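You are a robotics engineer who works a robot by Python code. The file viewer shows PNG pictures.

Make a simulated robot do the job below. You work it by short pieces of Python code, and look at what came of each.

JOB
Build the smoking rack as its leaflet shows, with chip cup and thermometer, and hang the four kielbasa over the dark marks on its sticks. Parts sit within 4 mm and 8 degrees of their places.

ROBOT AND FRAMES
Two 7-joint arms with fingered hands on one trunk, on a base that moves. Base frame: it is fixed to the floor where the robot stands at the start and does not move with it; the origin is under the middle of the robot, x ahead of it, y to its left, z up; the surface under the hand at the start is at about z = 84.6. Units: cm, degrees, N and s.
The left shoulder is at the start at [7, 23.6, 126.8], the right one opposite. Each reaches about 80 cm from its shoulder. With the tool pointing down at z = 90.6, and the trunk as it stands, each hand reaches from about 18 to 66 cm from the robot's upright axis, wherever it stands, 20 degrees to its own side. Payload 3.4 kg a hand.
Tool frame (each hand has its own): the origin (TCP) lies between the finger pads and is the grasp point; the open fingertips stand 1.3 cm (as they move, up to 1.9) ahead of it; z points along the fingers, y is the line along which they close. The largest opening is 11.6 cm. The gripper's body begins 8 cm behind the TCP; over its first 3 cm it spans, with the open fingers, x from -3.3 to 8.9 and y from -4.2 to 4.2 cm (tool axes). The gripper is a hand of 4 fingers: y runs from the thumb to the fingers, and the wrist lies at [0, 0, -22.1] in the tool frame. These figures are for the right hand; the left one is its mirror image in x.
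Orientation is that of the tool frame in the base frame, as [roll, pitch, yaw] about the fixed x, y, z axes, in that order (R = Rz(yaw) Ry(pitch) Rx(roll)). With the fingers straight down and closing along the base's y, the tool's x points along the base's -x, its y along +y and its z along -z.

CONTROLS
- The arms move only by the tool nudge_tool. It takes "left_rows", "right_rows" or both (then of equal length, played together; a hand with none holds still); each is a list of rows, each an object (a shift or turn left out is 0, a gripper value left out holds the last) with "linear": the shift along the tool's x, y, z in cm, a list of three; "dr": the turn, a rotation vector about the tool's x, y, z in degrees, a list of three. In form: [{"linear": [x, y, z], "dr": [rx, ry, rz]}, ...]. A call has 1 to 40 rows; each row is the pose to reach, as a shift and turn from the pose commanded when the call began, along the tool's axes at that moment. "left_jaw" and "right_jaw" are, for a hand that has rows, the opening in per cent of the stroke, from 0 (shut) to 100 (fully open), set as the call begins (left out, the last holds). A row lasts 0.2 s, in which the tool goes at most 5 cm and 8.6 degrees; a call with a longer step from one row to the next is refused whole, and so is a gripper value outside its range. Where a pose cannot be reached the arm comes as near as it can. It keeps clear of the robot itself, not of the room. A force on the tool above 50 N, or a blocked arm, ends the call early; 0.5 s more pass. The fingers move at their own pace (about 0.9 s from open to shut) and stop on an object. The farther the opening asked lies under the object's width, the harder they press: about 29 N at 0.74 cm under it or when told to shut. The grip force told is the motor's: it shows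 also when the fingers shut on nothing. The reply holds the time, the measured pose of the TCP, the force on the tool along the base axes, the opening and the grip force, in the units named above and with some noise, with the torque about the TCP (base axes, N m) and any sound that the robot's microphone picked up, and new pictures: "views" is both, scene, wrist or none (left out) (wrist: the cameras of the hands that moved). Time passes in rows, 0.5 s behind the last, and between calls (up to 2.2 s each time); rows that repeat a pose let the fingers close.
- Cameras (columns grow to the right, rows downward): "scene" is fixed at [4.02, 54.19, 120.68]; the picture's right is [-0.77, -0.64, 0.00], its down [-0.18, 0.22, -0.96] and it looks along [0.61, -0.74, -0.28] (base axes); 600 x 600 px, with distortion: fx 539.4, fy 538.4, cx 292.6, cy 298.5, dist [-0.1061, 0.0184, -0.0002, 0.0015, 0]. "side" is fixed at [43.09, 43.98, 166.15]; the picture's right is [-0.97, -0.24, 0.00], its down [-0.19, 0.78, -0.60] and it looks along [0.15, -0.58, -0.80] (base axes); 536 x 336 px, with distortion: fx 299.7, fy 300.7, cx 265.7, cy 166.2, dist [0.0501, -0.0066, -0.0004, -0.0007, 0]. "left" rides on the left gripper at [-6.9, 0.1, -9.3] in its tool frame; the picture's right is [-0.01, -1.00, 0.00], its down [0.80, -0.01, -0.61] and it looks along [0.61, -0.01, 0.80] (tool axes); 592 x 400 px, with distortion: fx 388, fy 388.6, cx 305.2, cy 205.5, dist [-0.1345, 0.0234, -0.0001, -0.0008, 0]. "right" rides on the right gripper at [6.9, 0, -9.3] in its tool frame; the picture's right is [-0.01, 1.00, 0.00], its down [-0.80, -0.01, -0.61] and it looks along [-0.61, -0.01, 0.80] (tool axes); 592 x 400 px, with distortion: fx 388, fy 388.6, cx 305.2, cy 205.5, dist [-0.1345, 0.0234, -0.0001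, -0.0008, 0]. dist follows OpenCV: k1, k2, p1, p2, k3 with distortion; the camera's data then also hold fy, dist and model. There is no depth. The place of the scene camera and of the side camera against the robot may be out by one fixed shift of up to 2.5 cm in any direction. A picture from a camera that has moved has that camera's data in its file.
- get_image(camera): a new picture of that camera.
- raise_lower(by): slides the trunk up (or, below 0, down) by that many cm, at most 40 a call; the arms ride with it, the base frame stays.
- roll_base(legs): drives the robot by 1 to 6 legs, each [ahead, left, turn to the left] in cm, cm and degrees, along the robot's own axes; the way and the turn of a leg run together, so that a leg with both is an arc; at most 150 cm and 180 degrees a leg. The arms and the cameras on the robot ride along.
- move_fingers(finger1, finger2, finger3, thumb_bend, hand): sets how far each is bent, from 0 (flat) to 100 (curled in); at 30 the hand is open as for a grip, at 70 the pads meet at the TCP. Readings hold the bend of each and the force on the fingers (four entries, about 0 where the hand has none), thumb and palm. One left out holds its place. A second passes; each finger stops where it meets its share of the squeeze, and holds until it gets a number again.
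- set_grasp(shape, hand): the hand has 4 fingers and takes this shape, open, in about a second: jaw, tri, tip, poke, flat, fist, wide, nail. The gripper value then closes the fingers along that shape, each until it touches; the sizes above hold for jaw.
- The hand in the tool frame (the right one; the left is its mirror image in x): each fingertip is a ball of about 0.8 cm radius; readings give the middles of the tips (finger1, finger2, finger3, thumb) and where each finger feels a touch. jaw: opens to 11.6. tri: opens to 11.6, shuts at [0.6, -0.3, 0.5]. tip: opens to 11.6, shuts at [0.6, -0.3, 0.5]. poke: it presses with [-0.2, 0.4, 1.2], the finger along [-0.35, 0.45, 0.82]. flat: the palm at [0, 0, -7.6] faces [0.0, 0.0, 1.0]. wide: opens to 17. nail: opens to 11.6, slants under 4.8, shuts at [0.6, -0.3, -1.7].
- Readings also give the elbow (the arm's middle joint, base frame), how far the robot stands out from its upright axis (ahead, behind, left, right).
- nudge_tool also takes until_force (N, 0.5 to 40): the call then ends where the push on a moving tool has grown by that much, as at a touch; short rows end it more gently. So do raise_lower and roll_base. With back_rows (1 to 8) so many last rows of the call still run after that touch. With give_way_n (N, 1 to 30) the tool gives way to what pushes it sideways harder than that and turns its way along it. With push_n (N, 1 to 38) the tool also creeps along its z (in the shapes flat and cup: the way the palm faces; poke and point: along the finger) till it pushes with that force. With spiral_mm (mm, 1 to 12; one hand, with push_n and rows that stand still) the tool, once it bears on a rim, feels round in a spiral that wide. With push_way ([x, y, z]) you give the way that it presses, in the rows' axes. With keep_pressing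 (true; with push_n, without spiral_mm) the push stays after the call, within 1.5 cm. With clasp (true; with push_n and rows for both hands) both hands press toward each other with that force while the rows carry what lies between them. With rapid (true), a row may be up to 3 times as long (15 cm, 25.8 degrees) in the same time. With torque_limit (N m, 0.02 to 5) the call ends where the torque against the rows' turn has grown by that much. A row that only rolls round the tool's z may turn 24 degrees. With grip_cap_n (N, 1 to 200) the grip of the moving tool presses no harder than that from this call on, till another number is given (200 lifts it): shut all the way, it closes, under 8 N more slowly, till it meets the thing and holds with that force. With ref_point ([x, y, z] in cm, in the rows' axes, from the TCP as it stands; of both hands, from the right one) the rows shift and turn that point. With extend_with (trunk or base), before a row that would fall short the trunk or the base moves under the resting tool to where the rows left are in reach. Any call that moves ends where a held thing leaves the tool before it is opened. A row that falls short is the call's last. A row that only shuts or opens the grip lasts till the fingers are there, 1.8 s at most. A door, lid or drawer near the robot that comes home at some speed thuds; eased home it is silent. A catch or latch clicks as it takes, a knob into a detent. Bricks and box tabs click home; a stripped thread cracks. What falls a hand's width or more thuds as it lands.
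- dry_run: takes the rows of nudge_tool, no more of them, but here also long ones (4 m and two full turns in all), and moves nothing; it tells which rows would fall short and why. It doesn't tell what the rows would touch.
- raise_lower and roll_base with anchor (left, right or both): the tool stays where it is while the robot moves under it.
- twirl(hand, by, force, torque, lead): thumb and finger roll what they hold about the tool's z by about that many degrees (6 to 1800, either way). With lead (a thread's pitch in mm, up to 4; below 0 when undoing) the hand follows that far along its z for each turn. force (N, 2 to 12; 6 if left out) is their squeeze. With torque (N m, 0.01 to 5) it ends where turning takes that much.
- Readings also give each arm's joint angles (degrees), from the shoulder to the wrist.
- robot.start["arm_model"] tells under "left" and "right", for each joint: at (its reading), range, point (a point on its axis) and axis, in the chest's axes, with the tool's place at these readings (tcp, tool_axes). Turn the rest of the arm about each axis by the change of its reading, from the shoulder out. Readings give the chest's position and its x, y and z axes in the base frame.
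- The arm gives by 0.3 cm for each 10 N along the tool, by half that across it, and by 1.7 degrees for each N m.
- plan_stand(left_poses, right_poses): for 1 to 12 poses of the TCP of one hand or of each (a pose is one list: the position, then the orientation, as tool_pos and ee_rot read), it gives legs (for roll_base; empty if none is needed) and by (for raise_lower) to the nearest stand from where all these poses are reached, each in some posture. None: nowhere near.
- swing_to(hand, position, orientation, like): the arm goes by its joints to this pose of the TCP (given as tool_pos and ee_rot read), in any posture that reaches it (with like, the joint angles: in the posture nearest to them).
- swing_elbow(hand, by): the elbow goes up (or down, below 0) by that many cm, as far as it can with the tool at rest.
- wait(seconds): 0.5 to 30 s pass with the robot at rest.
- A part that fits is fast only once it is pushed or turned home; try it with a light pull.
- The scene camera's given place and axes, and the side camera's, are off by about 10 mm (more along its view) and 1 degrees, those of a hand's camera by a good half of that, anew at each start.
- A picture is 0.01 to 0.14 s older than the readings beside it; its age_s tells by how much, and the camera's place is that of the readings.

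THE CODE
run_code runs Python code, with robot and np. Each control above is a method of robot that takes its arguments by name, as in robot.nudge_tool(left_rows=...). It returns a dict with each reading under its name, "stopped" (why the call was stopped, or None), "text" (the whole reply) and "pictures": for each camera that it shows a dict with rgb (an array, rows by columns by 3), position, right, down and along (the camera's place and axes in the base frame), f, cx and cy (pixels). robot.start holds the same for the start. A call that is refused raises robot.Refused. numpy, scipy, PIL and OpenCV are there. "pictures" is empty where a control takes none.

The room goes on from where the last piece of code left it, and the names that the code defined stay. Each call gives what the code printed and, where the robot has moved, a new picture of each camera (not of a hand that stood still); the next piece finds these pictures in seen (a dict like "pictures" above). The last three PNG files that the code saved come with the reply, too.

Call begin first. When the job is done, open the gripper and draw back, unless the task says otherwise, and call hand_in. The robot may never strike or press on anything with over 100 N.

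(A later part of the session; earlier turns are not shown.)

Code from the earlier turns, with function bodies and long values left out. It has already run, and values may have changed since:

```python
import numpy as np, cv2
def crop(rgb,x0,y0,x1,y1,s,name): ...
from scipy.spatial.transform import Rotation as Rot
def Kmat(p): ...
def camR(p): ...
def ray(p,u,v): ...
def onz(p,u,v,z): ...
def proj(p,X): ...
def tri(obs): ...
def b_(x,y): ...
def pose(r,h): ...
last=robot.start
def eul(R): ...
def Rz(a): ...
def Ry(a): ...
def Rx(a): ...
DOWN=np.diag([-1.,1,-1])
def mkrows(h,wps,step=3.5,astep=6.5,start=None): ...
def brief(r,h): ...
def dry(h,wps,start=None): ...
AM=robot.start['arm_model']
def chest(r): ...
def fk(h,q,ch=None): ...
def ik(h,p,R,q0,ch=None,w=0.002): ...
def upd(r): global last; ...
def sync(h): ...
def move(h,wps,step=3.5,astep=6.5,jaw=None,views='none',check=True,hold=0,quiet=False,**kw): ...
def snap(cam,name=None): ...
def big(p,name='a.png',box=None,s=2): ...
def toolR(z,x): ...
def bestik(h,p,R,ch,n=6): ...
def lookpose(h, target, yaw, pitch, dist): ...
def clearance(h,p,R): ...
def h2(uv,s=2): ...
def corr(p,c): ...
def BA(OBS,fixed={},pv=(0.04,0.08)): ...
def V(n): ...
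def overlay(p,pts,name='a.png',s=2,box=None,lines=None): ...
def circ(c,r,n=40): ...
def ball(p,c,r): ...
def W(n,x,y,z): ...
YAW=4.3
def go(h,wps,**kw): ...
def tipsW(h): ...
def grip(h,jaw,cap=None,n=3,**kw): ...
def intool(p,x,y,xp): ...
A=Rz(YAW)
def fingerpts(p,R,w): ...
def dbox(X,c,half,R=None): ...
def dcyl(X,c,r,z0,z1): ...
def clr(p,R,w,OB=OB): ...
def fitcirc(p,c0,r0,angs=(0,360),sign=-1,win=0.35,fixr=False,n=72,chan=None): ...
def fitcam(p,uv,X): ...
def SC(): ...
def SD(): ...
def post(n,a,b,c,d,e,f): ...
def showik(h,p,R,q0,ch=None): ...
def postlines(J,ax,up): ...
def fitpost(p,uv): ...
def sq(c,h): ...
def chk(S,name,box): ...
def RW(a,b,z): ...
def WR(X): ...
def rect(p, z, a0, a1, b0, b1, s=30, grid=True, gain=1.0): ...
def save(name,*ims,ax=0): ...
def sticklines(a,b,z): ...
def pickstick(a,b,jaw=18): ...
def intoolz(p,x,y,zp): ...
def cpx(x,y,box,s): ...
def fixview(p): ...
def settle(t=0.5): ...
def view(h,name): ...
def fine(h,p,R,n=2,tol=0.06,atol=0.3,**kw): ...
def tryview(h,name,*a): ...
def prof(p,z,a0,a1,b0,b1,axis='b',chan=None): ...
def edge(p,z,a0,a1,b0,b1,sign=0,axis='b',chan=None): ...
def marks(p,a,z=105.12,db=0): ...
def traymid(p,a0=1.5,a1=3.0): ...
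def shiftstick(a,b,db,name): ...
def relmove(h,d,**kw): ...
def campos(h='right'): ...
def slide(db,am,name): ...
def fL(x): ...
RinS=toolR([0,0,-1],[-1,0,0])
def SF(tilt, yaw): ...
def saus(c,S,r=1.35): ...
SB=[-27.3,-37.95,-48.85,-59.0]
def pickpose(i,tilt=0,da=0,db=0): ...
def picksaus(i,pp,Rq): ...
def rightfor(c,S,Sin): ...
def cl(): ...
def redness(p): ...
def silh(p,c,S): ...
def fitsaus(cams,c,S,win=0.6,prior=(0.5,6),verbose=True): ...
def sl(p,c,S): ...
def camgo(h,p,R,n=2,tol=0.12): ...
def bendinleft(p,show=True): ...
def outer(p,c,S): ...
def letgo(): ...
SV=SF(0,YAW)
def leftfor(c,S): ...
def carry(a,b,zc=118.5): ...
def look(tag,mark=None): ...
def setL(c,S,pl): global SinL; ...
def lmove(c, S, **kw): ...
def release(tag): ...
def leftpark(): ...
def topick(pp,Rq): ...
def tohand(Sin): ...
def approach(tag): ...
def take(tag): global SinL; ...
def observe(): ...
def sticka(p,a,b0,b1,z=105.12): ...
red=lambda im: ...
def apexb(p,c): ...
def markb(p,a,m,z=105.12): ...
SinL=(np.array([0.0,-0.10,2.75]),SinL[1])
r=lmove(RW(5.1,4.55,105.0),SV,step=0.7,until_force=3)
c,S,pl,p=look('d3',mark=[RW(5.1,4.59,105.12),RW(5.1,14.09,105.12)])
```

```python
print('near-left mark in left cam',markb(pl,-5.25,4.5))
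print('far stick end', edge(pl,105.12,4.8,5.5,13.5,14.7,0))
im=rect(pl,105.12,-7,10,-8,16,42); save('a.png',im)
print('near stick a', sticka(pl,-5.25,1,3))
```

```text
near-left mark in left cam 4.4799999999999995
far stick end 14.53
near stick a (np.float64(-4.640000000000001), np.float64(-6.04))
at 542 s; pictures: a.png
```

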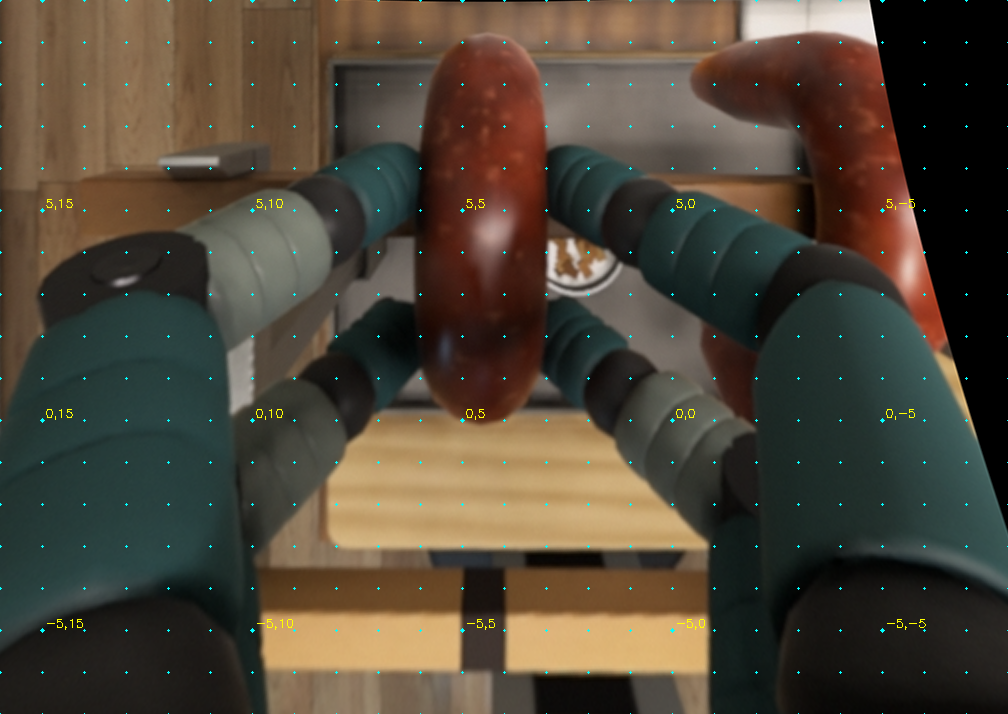

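```python
setL(c,S,pl); print(SinL[0])
r=lmove(RW(5.15,4.57,104.7),SV,step=0.2,until_force=3); print(r['stopped'])
c,S,pl,p=look('e3'); print('apex',apexb(pl,c), markb(pl,-5.25,4.5))
```

```text
[-0.06 -0.16  2.65]
None
fit [-0.27 -0.05  0.03 -0.49 -2.11  0.39] [51, 23, 36] med 0.66
centre [  5.14   4.53 104.73] rot vs plumb [-1.07 -2.15  0.66] F [0.0, 0.8, -1.8]
apex (np.float64(4.593809952117914), np.float64(2.420000000000001)) 4.46
at 544 s; pictures: scene, side, a.png, b.png, c.png
```

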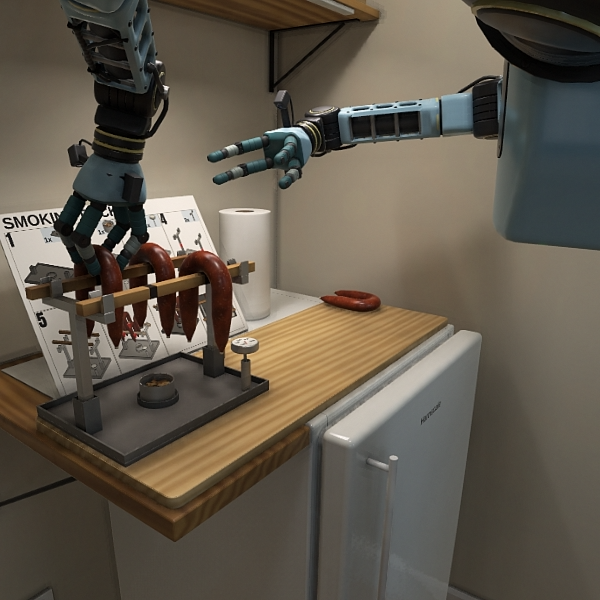

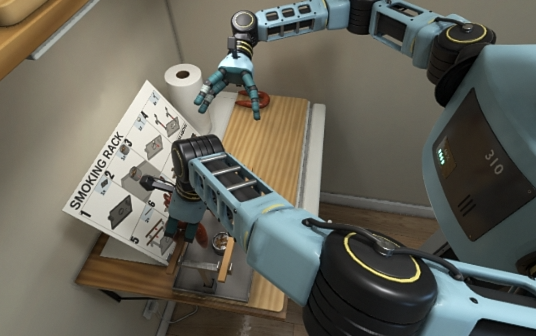

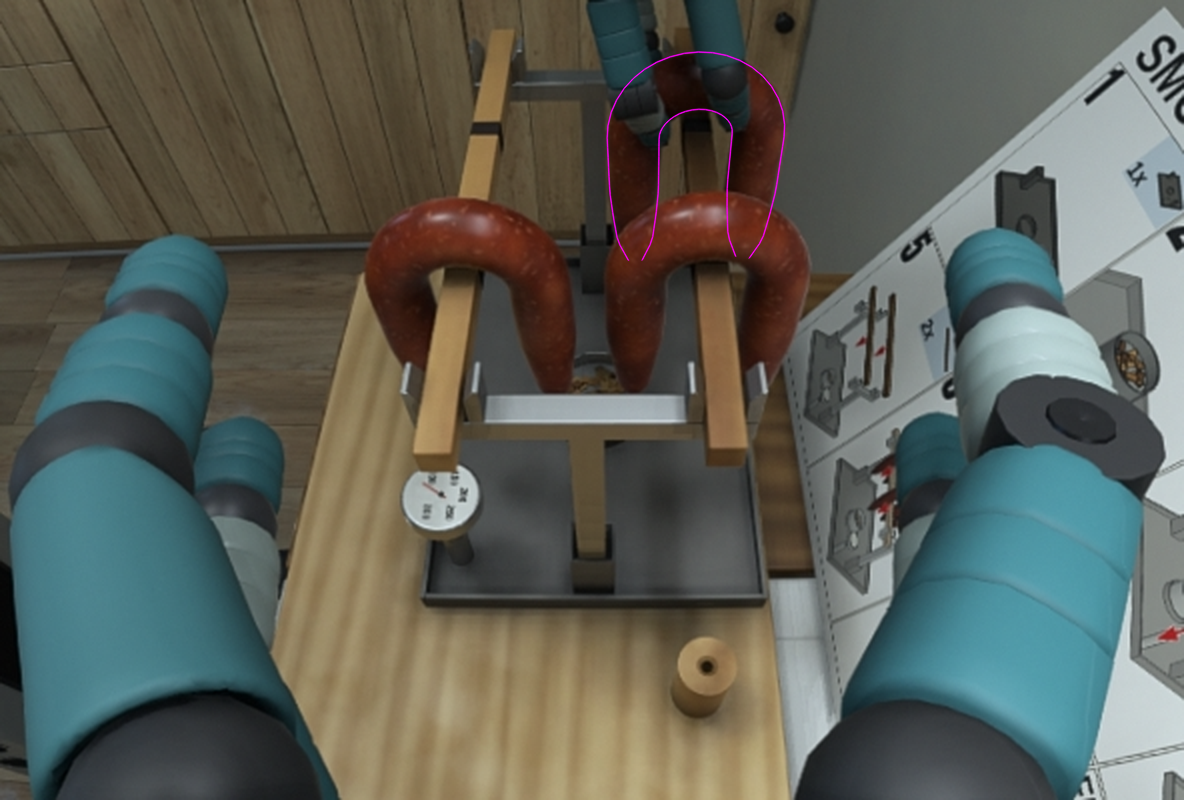

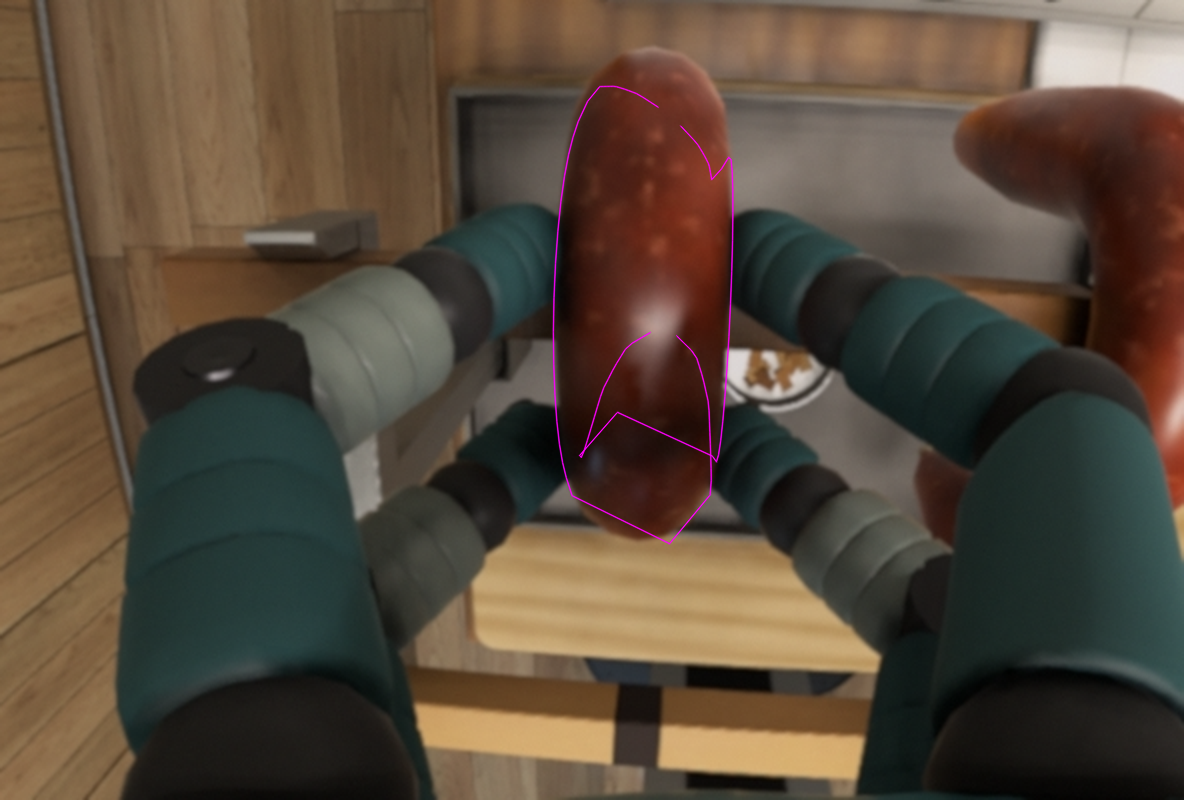

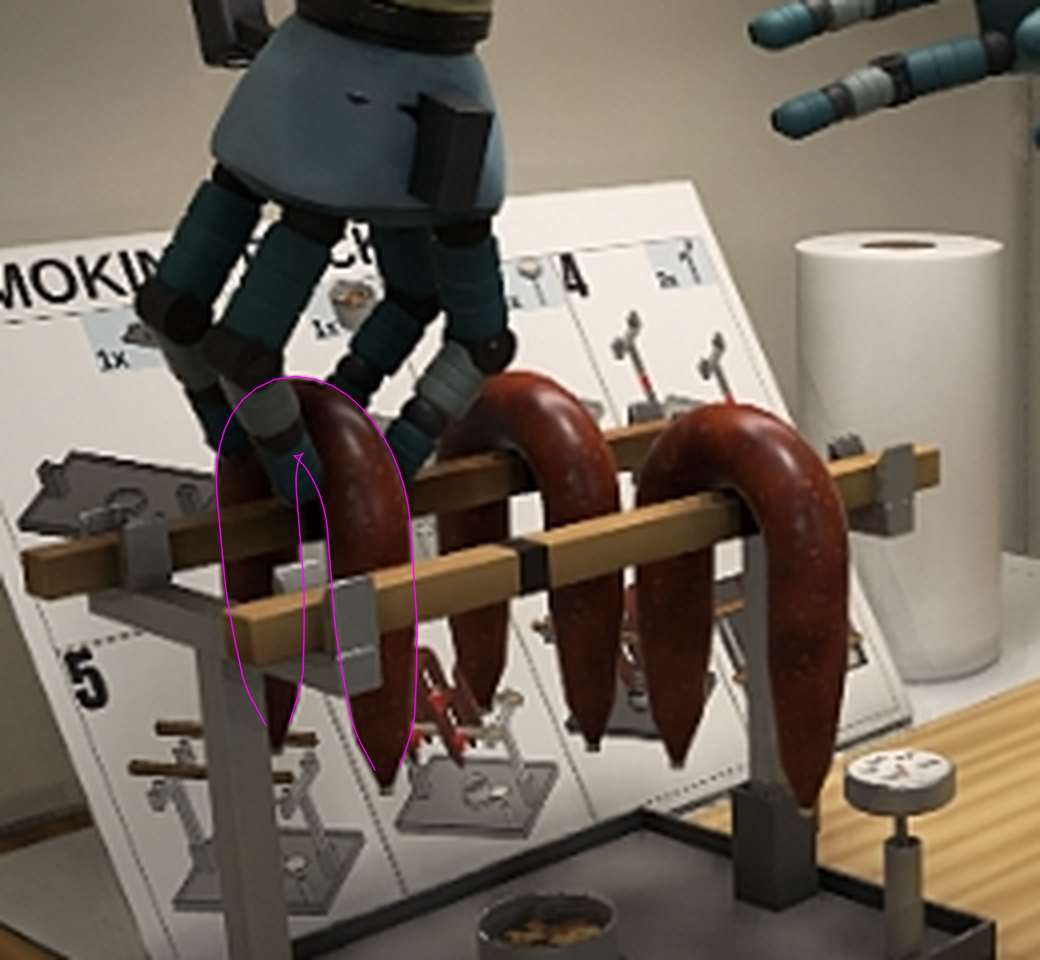

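```python
r=relmove('left',[0,0,-1.9],step=0.12,until_force=2.5); print(r['stopped']); settle(); 
c,S,pl,p=look('f3'); print('apex',apexb(pl,c), markb(pl,-5.25,4.5), last['left_finger forces'])
```

```text
stopped in row 12 (left hand): the force on the tool changed by as much as was asked; the commanded pose now lies on the row's line, as far along as the tool got
fit [-0.06 -0.04 -0.   -0.09 -1.74  0.84] [41, 24, 34] med 0.65
centre [  5.19   4.66 103.71] rot vs plumb [-0.61 -1.74  1.14] F [-0.7, 0.2, -0.5]
apex (np.float64(4.706488339426275), np.float64(2.4399999999999995)) 4.55 [9.0, 8.6, 9.3, 0.0, 8.0, 0.1]
at 549 s; pictures: scene, left, side, a.png, b.png, c.png
```

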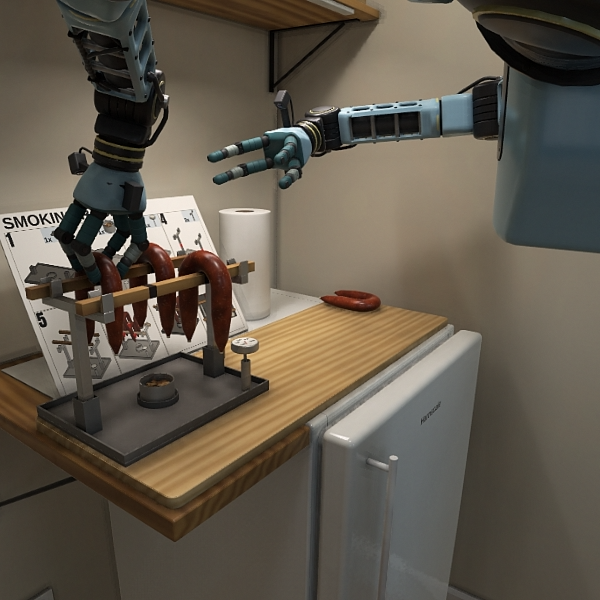

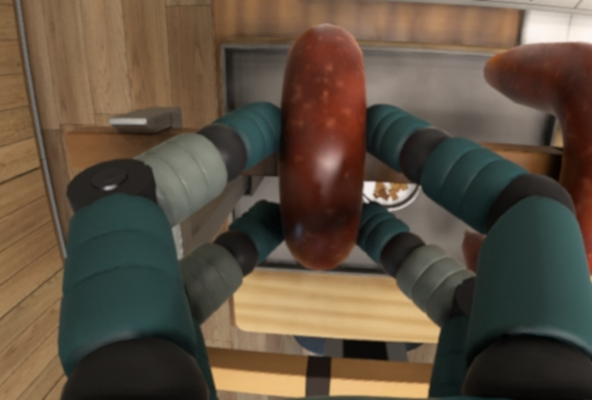

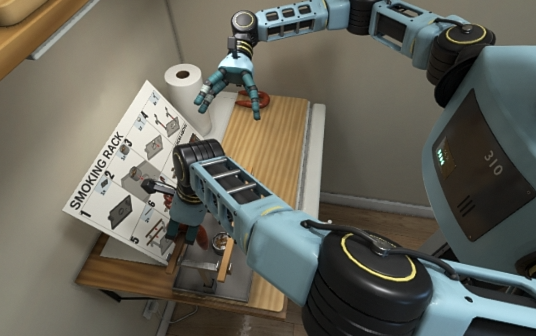

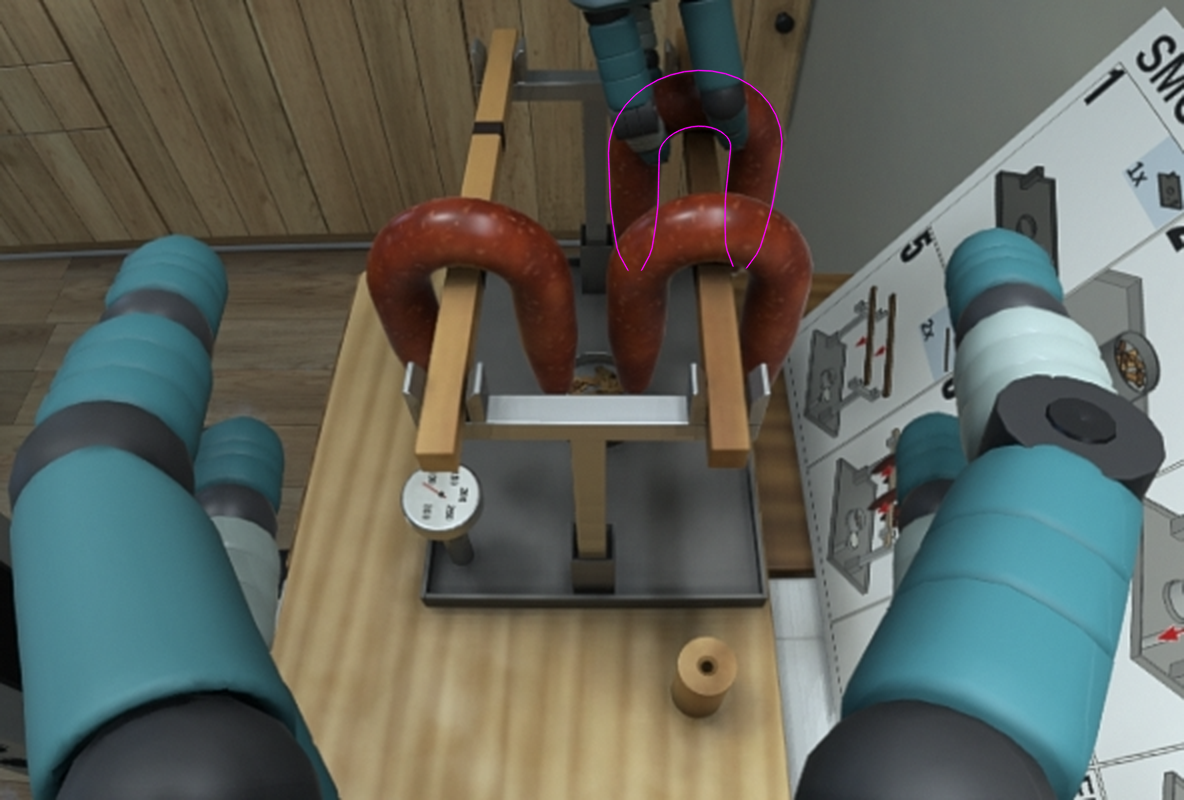

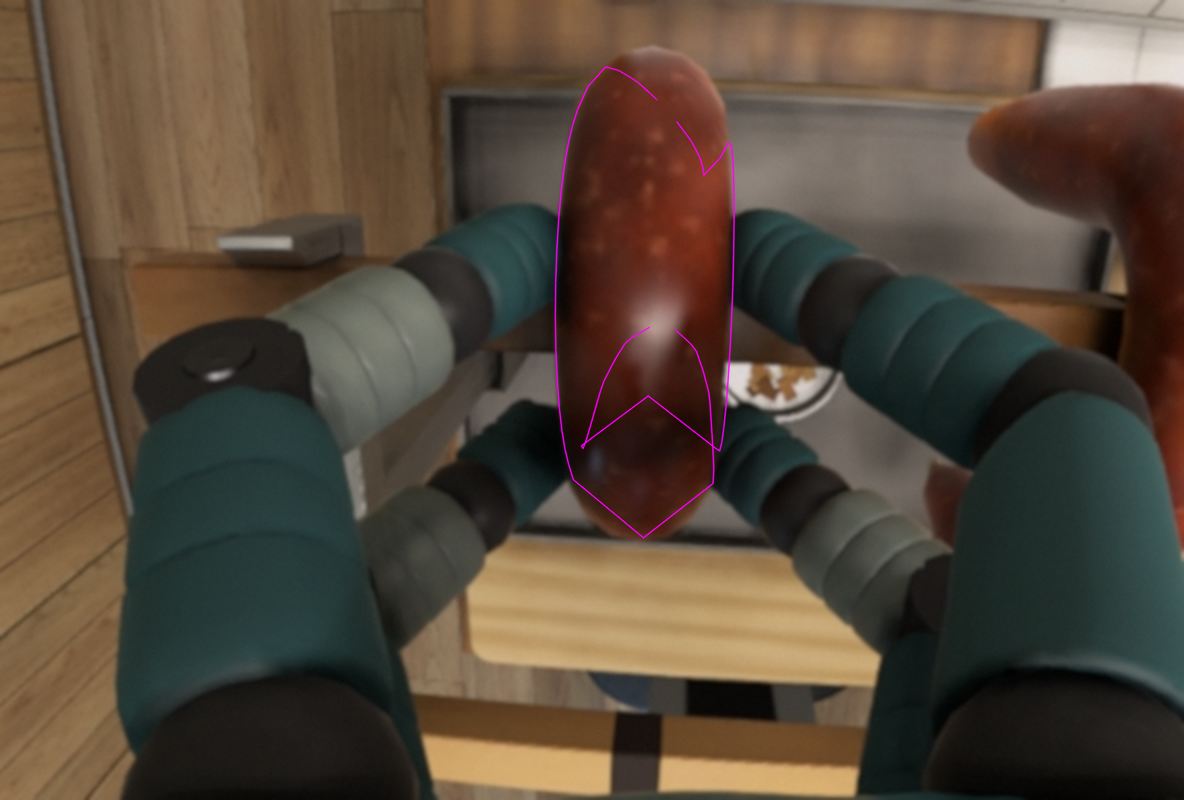

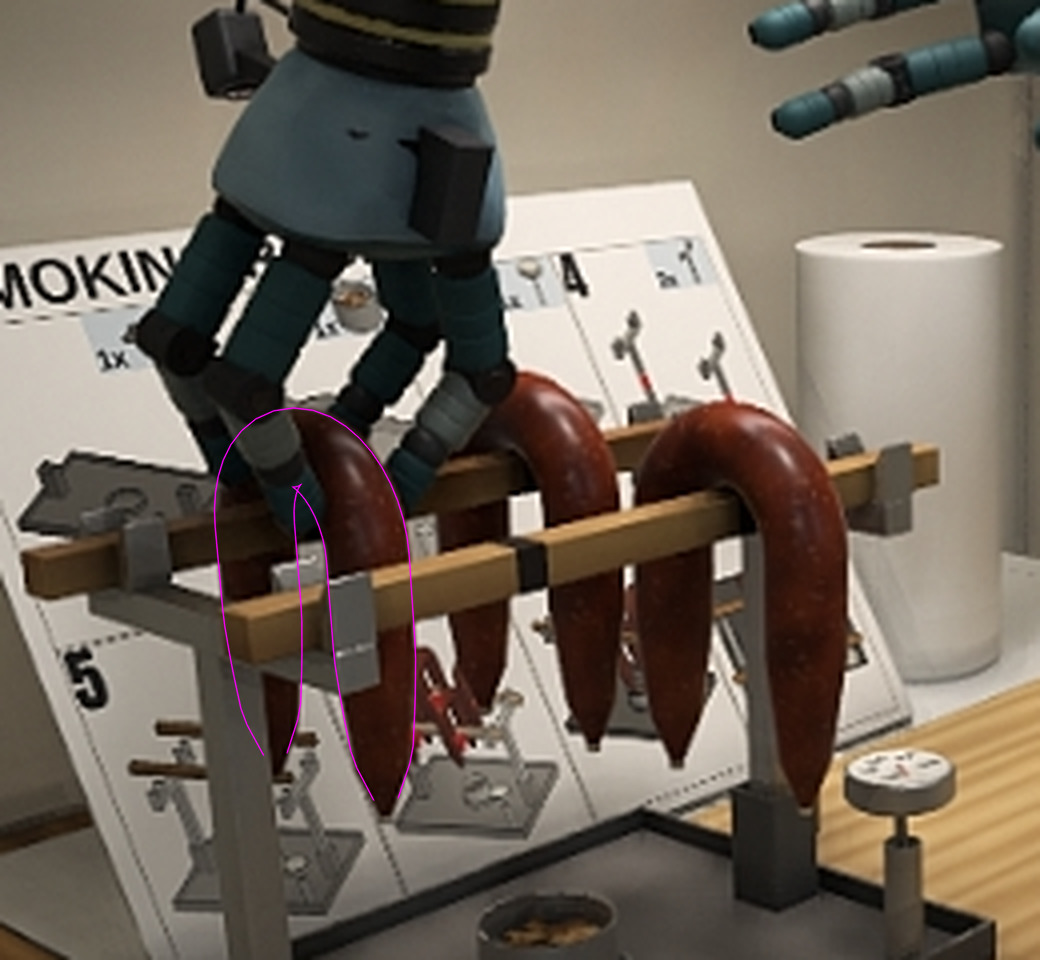

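```python
release('g3')
c,S=fitsaus([(V('g3'),0.07),(V('g3l'),0.1),(SC(),0.15)],RW(5.3,4.6,103.55),SV)
print(WR(c),np.degrees(Rot.from_matrix(A.T@S@SV.T@A).as_rotvec()))
pl=V('g3l'); print('apex',apexb(pl,c),markb(pl,-4.9,4.5),sticka(V('g3'),5.3,-11,-8))
save('a.png',rect(pl,105.12,-7,10,-8,16,42)); p=V('g3'); overlay(p,[],'b.png',lines=sl(p,c,S))
```

```text
left pos [66.85, 20.78, 106.35] rot [174.8, 15.9, -176.7] F [-0.5, 0.4, -0.2] M [0.01, 0.04, 0.0] w 2.96 g 0.0 | q [105.1, 2.0, -122.1, 63.6, -77.5, 63.1, -39.1] elb [36.93, 35.59, 136.45] | stop: None
   fingers [0.2, 0.2, 0.1, 0.1, 0.1, 0.1] tips [[-1.92, 2.11, 0.42], [1.85, 2.0, 0.35], [1.87, -2.13, 0.4], [-1.82, -2.13, 0.45]]
left pos [66.85, 20.78, 106.37] rot [174.9, 15.9, -176.7] F [0.0, 0.1, 0.5] M [-0.03, 0.0, 0.03] w 4.4 g 0.1 | q [105.1, 2.0, -122.1, 63.6, -77.5, 63.1, -39.1] elb [36.93, 35.59, 136.45] | stop: None
   fingers [0.0, 0.1, 0.0, 0.0, 0.6, 0.0] tips [[-1.87, 3.02, 0.43], [1.94, 2.91, 0.46], [1.87, -3.02, 0.36], [-1.78, -2.97, 0.45]]
left pos [65.76, 20.58, 112.54] rot [174.4, 15.7, -177.0] F [0.3, 0.3, 0.7] M [0.02, -0.02, 0.01] w 11.59 g 0.0 | q [111.9, 4.5, -118.6, 67.9, -75.0, 69.1, -39.2] elb [35.68, 36.27, 139.94] | stop: None
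   fingers [0.1, 0.0, 0.0, 0.1, 0.1, 0.0] tips [[-1.92, 6.59, 0.42], [1.89, 6.6, 0.52], [1.99, -6.59, 0.55], [-1.78, -6.64, 0.5]]
fit [ 0.37  0.04  0.03 -0.38 -0.41 -0.01] [62, 24, 47] med 0.32
[  5.67   4.61 103.58] [-0.41 -0.38 -0.01]
apex (np.float64(4.662994116144714), np.float64(2.64)) 4.47 (np.float64(6.31), np.float64(4.97))
at 560 s; pictures: scene, left, side, a.png, b.png
```

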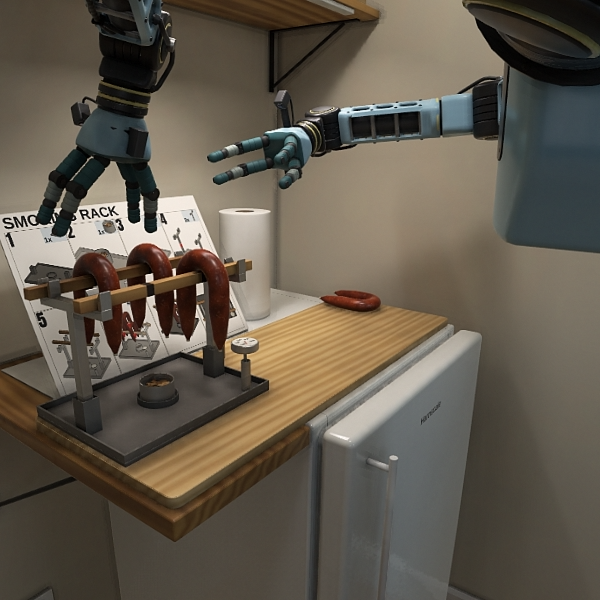

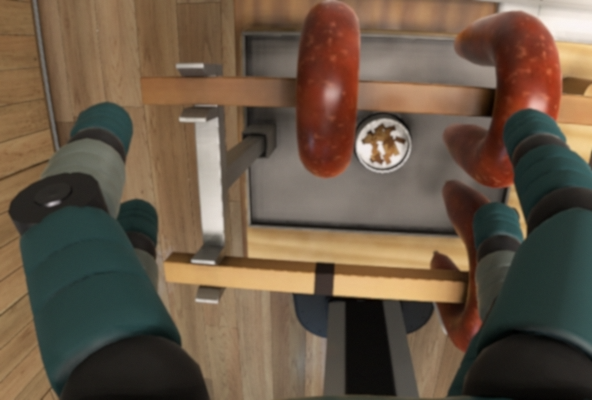

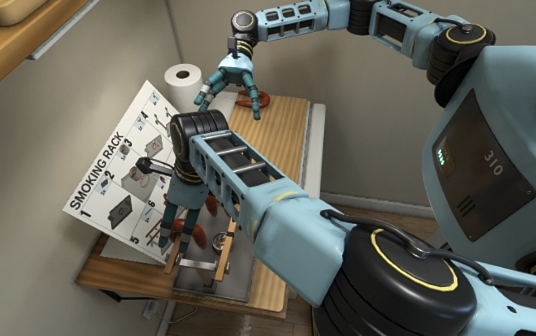

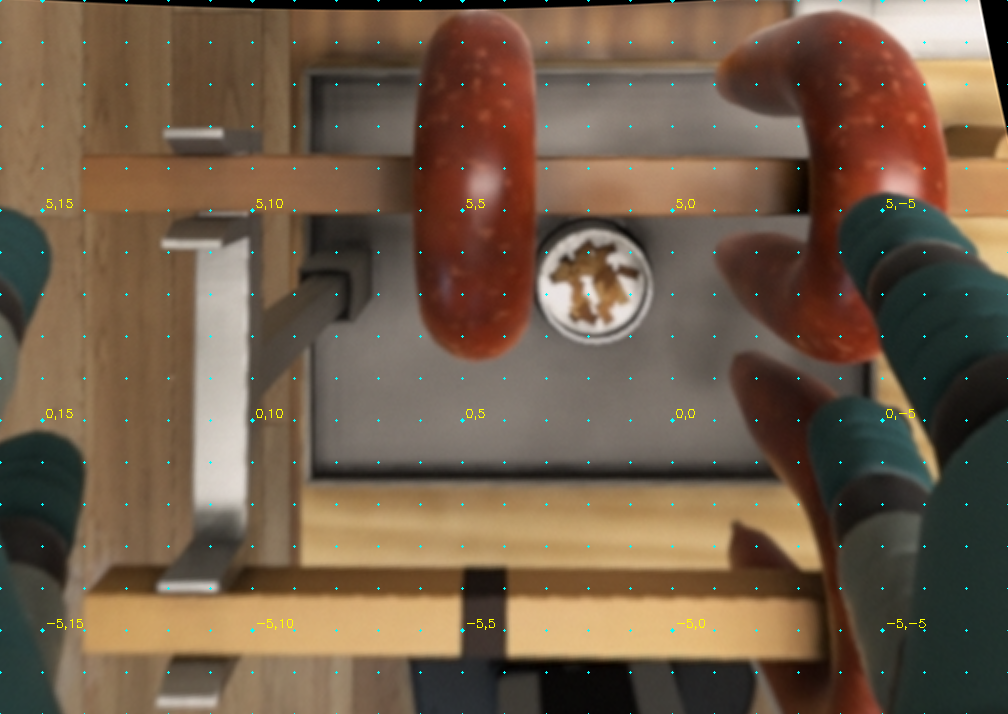

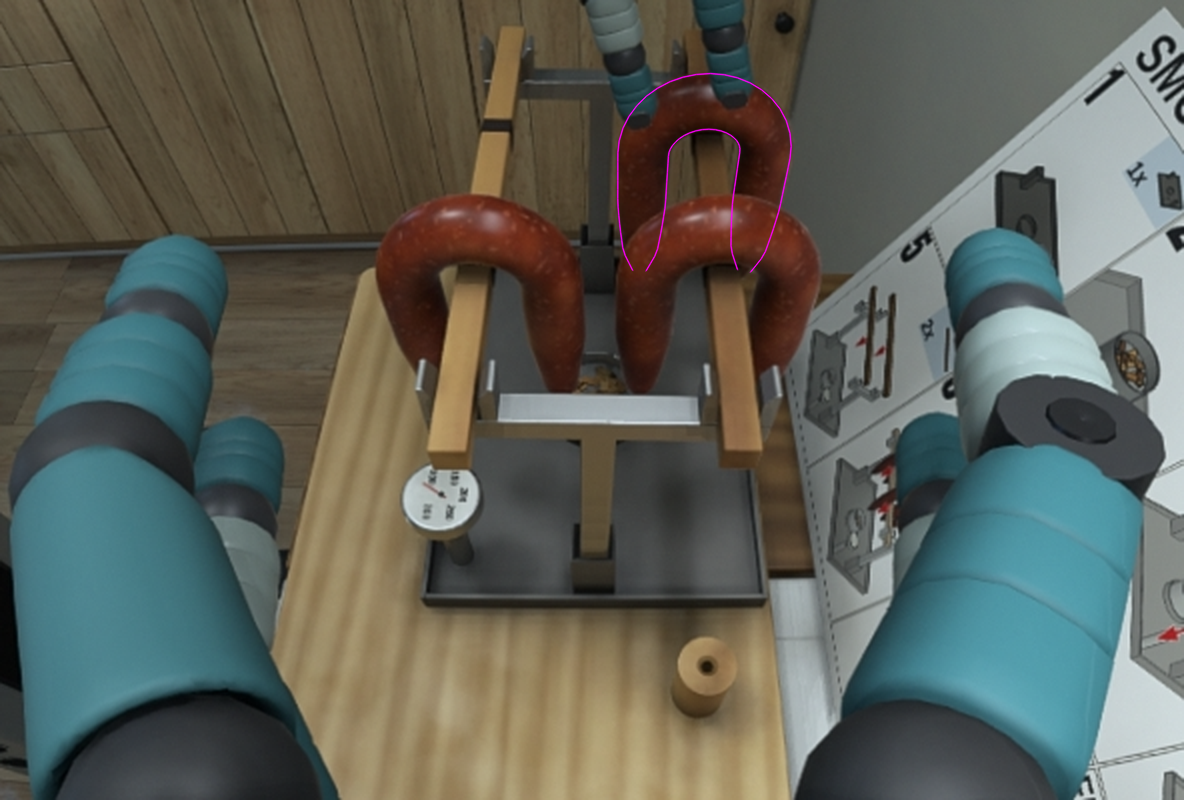

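```python
leftpark()
go('right',([62,-14,120],Rz(YAW)@Rx(40)@Rz(-90)@DOWN),jaw=33,quiet=True)
print({k:v for k,v in last.items() if 'chest' in k})
```

```text
{'chest position': [8.47, 6.75, 131.23], 'chest axes': [[0.979, 0.2037, -0.0022], [-0.2037, 0.979, 0.0011], [0.0024, -0.0006, 1.0]]}
at 565 s; pictures: scene, right, left, side
```

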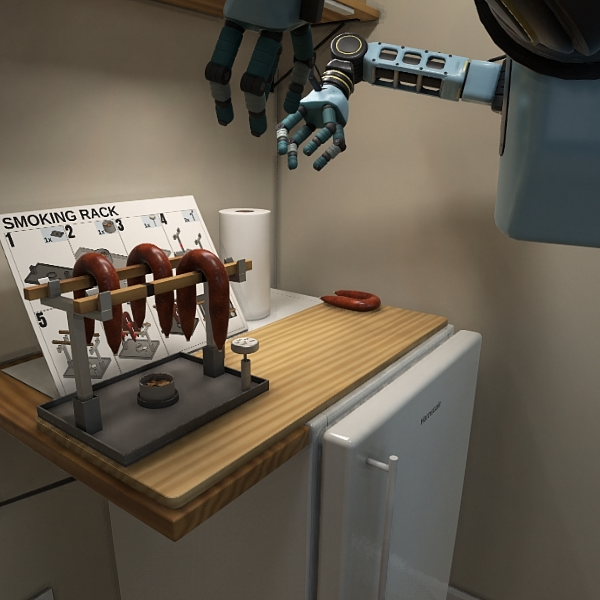

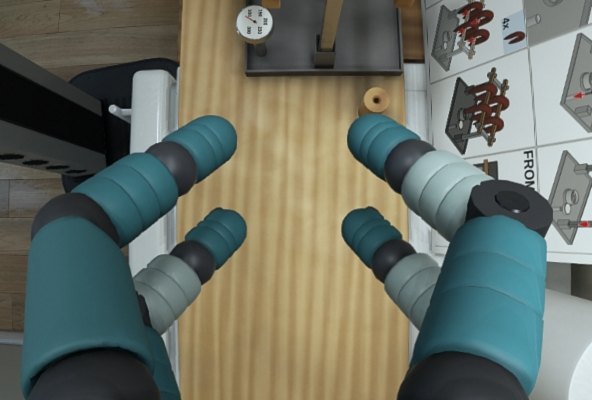

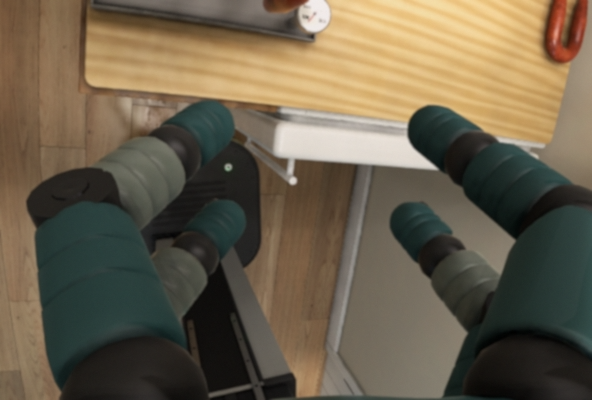

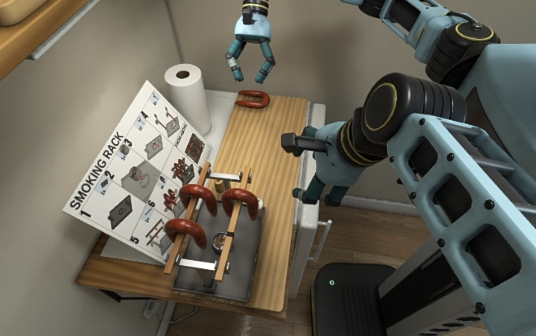

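```python
cp,cR=chest(last)
q0=[65.7, 46.8, -89.4, 39.4, 92.9, -66.0, -90.5]
for dz in (0,-5,-9,-13):
  for tilt in (0,5,10,-10):
    pp,Rq=pickpose(3,tilt)
    ch=(cp+[0,0,dz],cR)
    q,e=ik('right',pp,Rq,q0,ch); pts_=fk('right',q,ch)[2]
    print(dz,tilt,round(e,2),q.round(0),'elbow',pts_[3].round(1),'wrist',pts_[5].round(1),'dist',np.linalg.norm(pts_[5]-pts_[1]).round(1))
print(AM['right']['range'])
```

```text
0 0 1.82 [  64.   41.  -84.   11.   97.  -65. -114.] elbow [ 43.  -26.  121.6] wrist [ 68.8 -38.4 110.9] dist 58.0
0 5 2.48 [  63.   42.  -81.   11.  100.  -66. -117.] elbow [ 42.7 -26.7 121.7] wrist [ 68.1 -39.8 111.1] dist 58.0
0 10 3.2 [  63.   44.  -81.   11.  105.  -67. -120.] elbow [ 42.4 -27.3 121.7] wrist [ 67.4 -41.1 111.1] dist 58.0
0 -10 0.7 [  65.   37.  -90.   11.   91.  -63. -106.] elbow [ 43.5 -24.6 121.3] wrist [ 69.9 -35.3 110.3] dist 58.0
-5 0 0.74 [  70.   42.  -86.   11.   96.  -72. -114.] elbow [ 43.7 -26.4 118.9] wrist [ 70.2 -39.  110.7] dist 58.0
-5 5 1.42 [  70.   43.  -84.   11.  100.  -73. -117.] elbow [ 43.3 -27.  118.9] wrist [ 69.4 -40.5 110.7] dist 58.0
-5 10 2.14 [  69.   45.  -83.   11.  103.  -74. -120.] elbow [ 43.  -27.7 118.9] wrist [ 68.7 -41.9 110.7] dist 58.0
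-5 -10 0.0 [ 71.  47. -92.  28.  88. -69. -99.] elbow [ 42.7 -28.6 119.5] wrist [ 70.8 -35.6 110.2] dist 57.4
-9 0 0.1 [  75.   43.  -87.   12.   95.  -78. -114.] elbow [ 44.  -26.7 116.7] wrist [ 71.  -39.4 110.6] dist 58.0
-9 5 0.78 [  74.   44.  -85.   11.   98.  -79. -117.] elbow [ 43.7 -27.3 116.7] wrist [ 70.3 -40.9 110.6] dist 58.0
-9 10 1.5 [  74.   46.  -82.   11.  100.  -80. -119.] elbow [ 43.4 -27.9 116.7] wrist [ 69.5 -42.3 110.5] dist 58.0
-9 -10 0.0 [ 76.  53. -92.  38.  85. -74. -95.] elbow [ 41.7 -30.9 117.7] wrist [ 70.8 -35.6 110.2] dist 56.4
-13 0 0.0 [  80.   51.  -88.   27.   92.  -82. -107.] elbow [ 42.5 -30.1 114.9] wrist [ 71.1 -39.5 110.5] dist 57.5
-13 5 0.33 [  80.   45.  -86.   12.   96.  -84. -117.] elbow [ 44.  -27.4 114.6] wrist [ 70.9 -41.3 110.5] dist 58.0
-13 10 1.05 [  79.   46.  -83.   11.   99.  -85. -119.] elbow [ 43.6 -28.1 114.5] wrist [ 70.1 -42.7 110.4] dist 58.0
-13 -10 0.0 [ 81.  57. -92.  44.  83. -79. -94.] elbow [ 41.  -32.2 115.4] wrist [ 70.8 -35.6 110.2] dist 55.7
[[-66.0, 170.0], [-23.0, 147.0], [-147.0, 147.0], [2.0, 144.0], [-164.0, 164.0], [-115.0, 115.0], [-172.0, 172.0]]
at 565 s; pictures: none, as the robot has not moved
```

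```python
go('right',([61,-20,119],Rz(-70)@DOWN),quiet=True)
r=robot.raise_lower(by=-13); upd(r); print(r['stopped'], last['chest position']); brief(last,'right'); brief(last,'left')
pp,Rq=pickpose(3,-5)
go('right',[([pp[0]-4,pp[1]+3,101],Rz(-20)@DOWN),(pp+[-1,0,10],Rq)],quiet=True)
go('right',(pp+[0,0,4.5],Rq),step=1.5)
view('right','u3'); overlay(V('u3'),[],lines=saus(RW(0.95,SB[3],87.9),A)); print(last['chest position'])
```

```text
None [8.5, 6.85, 118.74]
right pos [60.79, -19.95, 106.04] rot [179.8, 0.1, 110.1] F [-0.6, -0.5, 0.2] M [0.02, 0.0, -0.01] w 3.72 g 0.0 | q [96.6, 70.5, -81.1, 98.6, 94.3, -104.4, 20.4] elb [36.3, -36.86, 120.43] | stop: None
left pos [43.86, 14.81, 112.3] rot [-159.0, 17.2, -161.7] F [-0.6, -0.7, 0.3] M [-0.01, 0.01, 0.02] w 5.25 g 0.0 | q [137.3, 36.4, -104.6, 128.3, -69.9, 59.6, 3.4] elb [23.45, 48.16, 135.49] | stop: None
right pos [71.28, -39.46, 92.76] rot [-174.9, 0.5, -175.7] F [0.5, 0.5, 0.3] M [-0.02, 0.01, 0.01] w 3.73 g 0.0 | q [81.8, 58.4, -83.5, 43.5, 82.4, -85.3, -97.2] elb [40.54, -32.92, 117.48] | stop: None
   err [ 0.15  0.01 -0.14] [-0.06 -0.51 -0.  ]
[8.56, 6.77, 119.19]
at 574 s; pictures: scene, right, left, side, a.png
```

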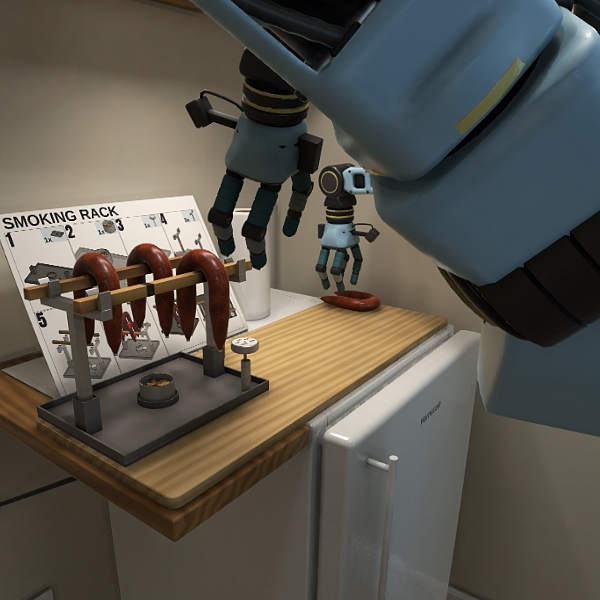

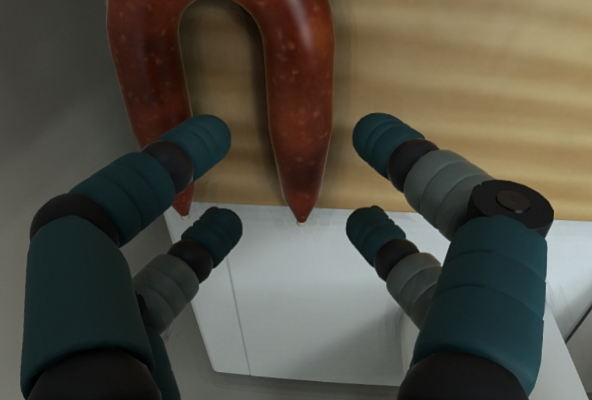

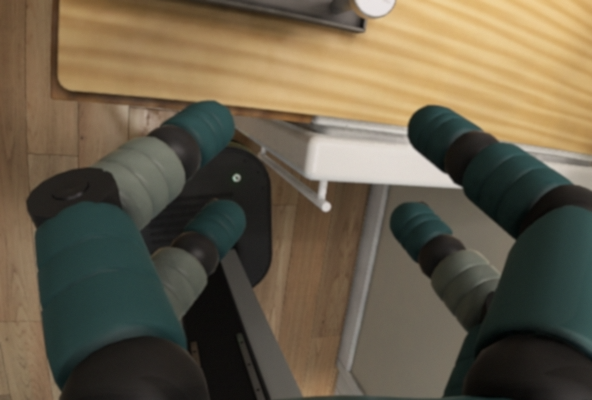

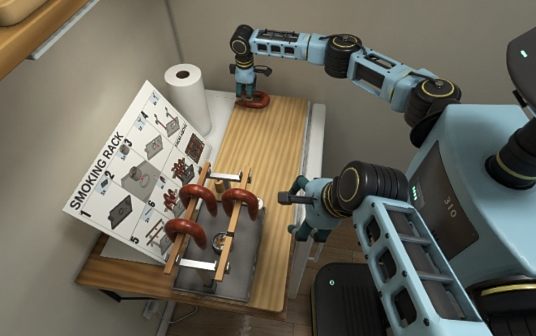

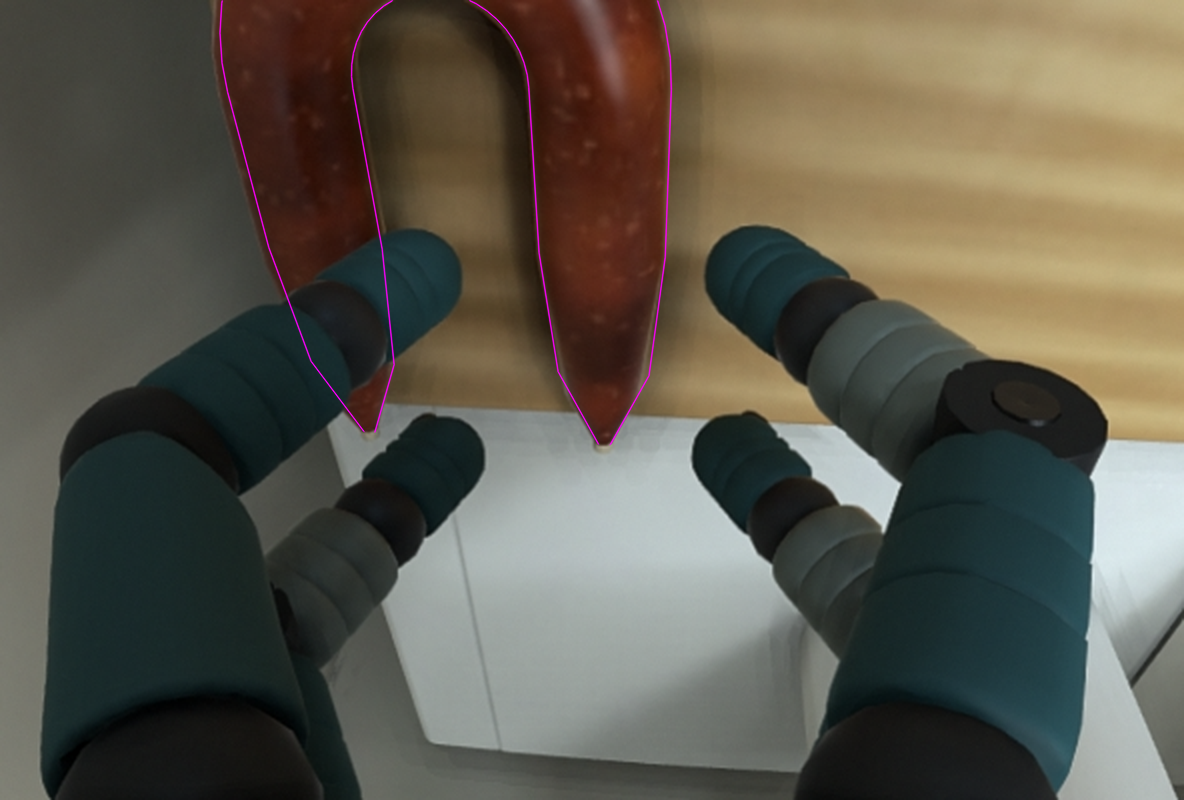

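```python
pp,Rq=pickpose(3,-5,db=-0.03); pp=pp+[0,0,0.08]
Sin=picksaus(3,pp,Rq); print(Sin[0], np.degrees(Rot.from_matrix(Sin[1]@RinS).as_rotvec()))
```

```text
right pos [70.89, -39.44, 88.65] rot [-175.1, -0.3, -175.7] F [-0.4, -0.3, -0.6] M [-0.01, -0.02, 0.0] w 3.73 g 0.1 | q [76.4, 56.1, -82.8, 39.5, 83.4, -81.0, -98.7] elb [41.04, -31.76, 115.5] | stop: None
   err [-0.24  0.06  0.17] [ 0.08  0.31 -0.  ]
tcp [  4.17 -55.75  88.5 ] want [  4.25 -55.89  88.48]
right pos [70.89, -39.45, 88.52] rot [-175.2, -0.4, -175.6] F [0.2, 0.0, 0.4] M [0.04, -0.02, -0.03] w 2.3 g 12.0 | q [76.5, 56.1, -82.8, 39.6, 83.4, -81.1, -98.7] elb [41.04, -31.76, 115.5] | stop: None
   fingers [9.4, 9.5, 8.9, 0.0, 9.8, 0.1] tips [[1.86, 1.94, 0.37], [-1.86, 1.82, 0.4], [-1.89, -1.79, 0.39], [1.76, -1.83, 0.42]]
right pos [70.93, -39.86, 93.58] rot [-175.2, -0.4, -175.8] F [0.9, -1.0, -2.5] M [0.08, 0.01, -0.03] w 2.3 g 11.8 | q [81.9, 58.3, -81.3, 42.5, 81.0, -87.5, -98.5] elb [40.58, -32.95, 116.81] | stop: None
[9.3, 9.4, 8.9, 0.1, 10.0, 0.0]
[ 3.29 -3.16  0.99] [-4.83 -0.39 -0.01]
at 583 s; pictures: scene, right, side, a.png
```

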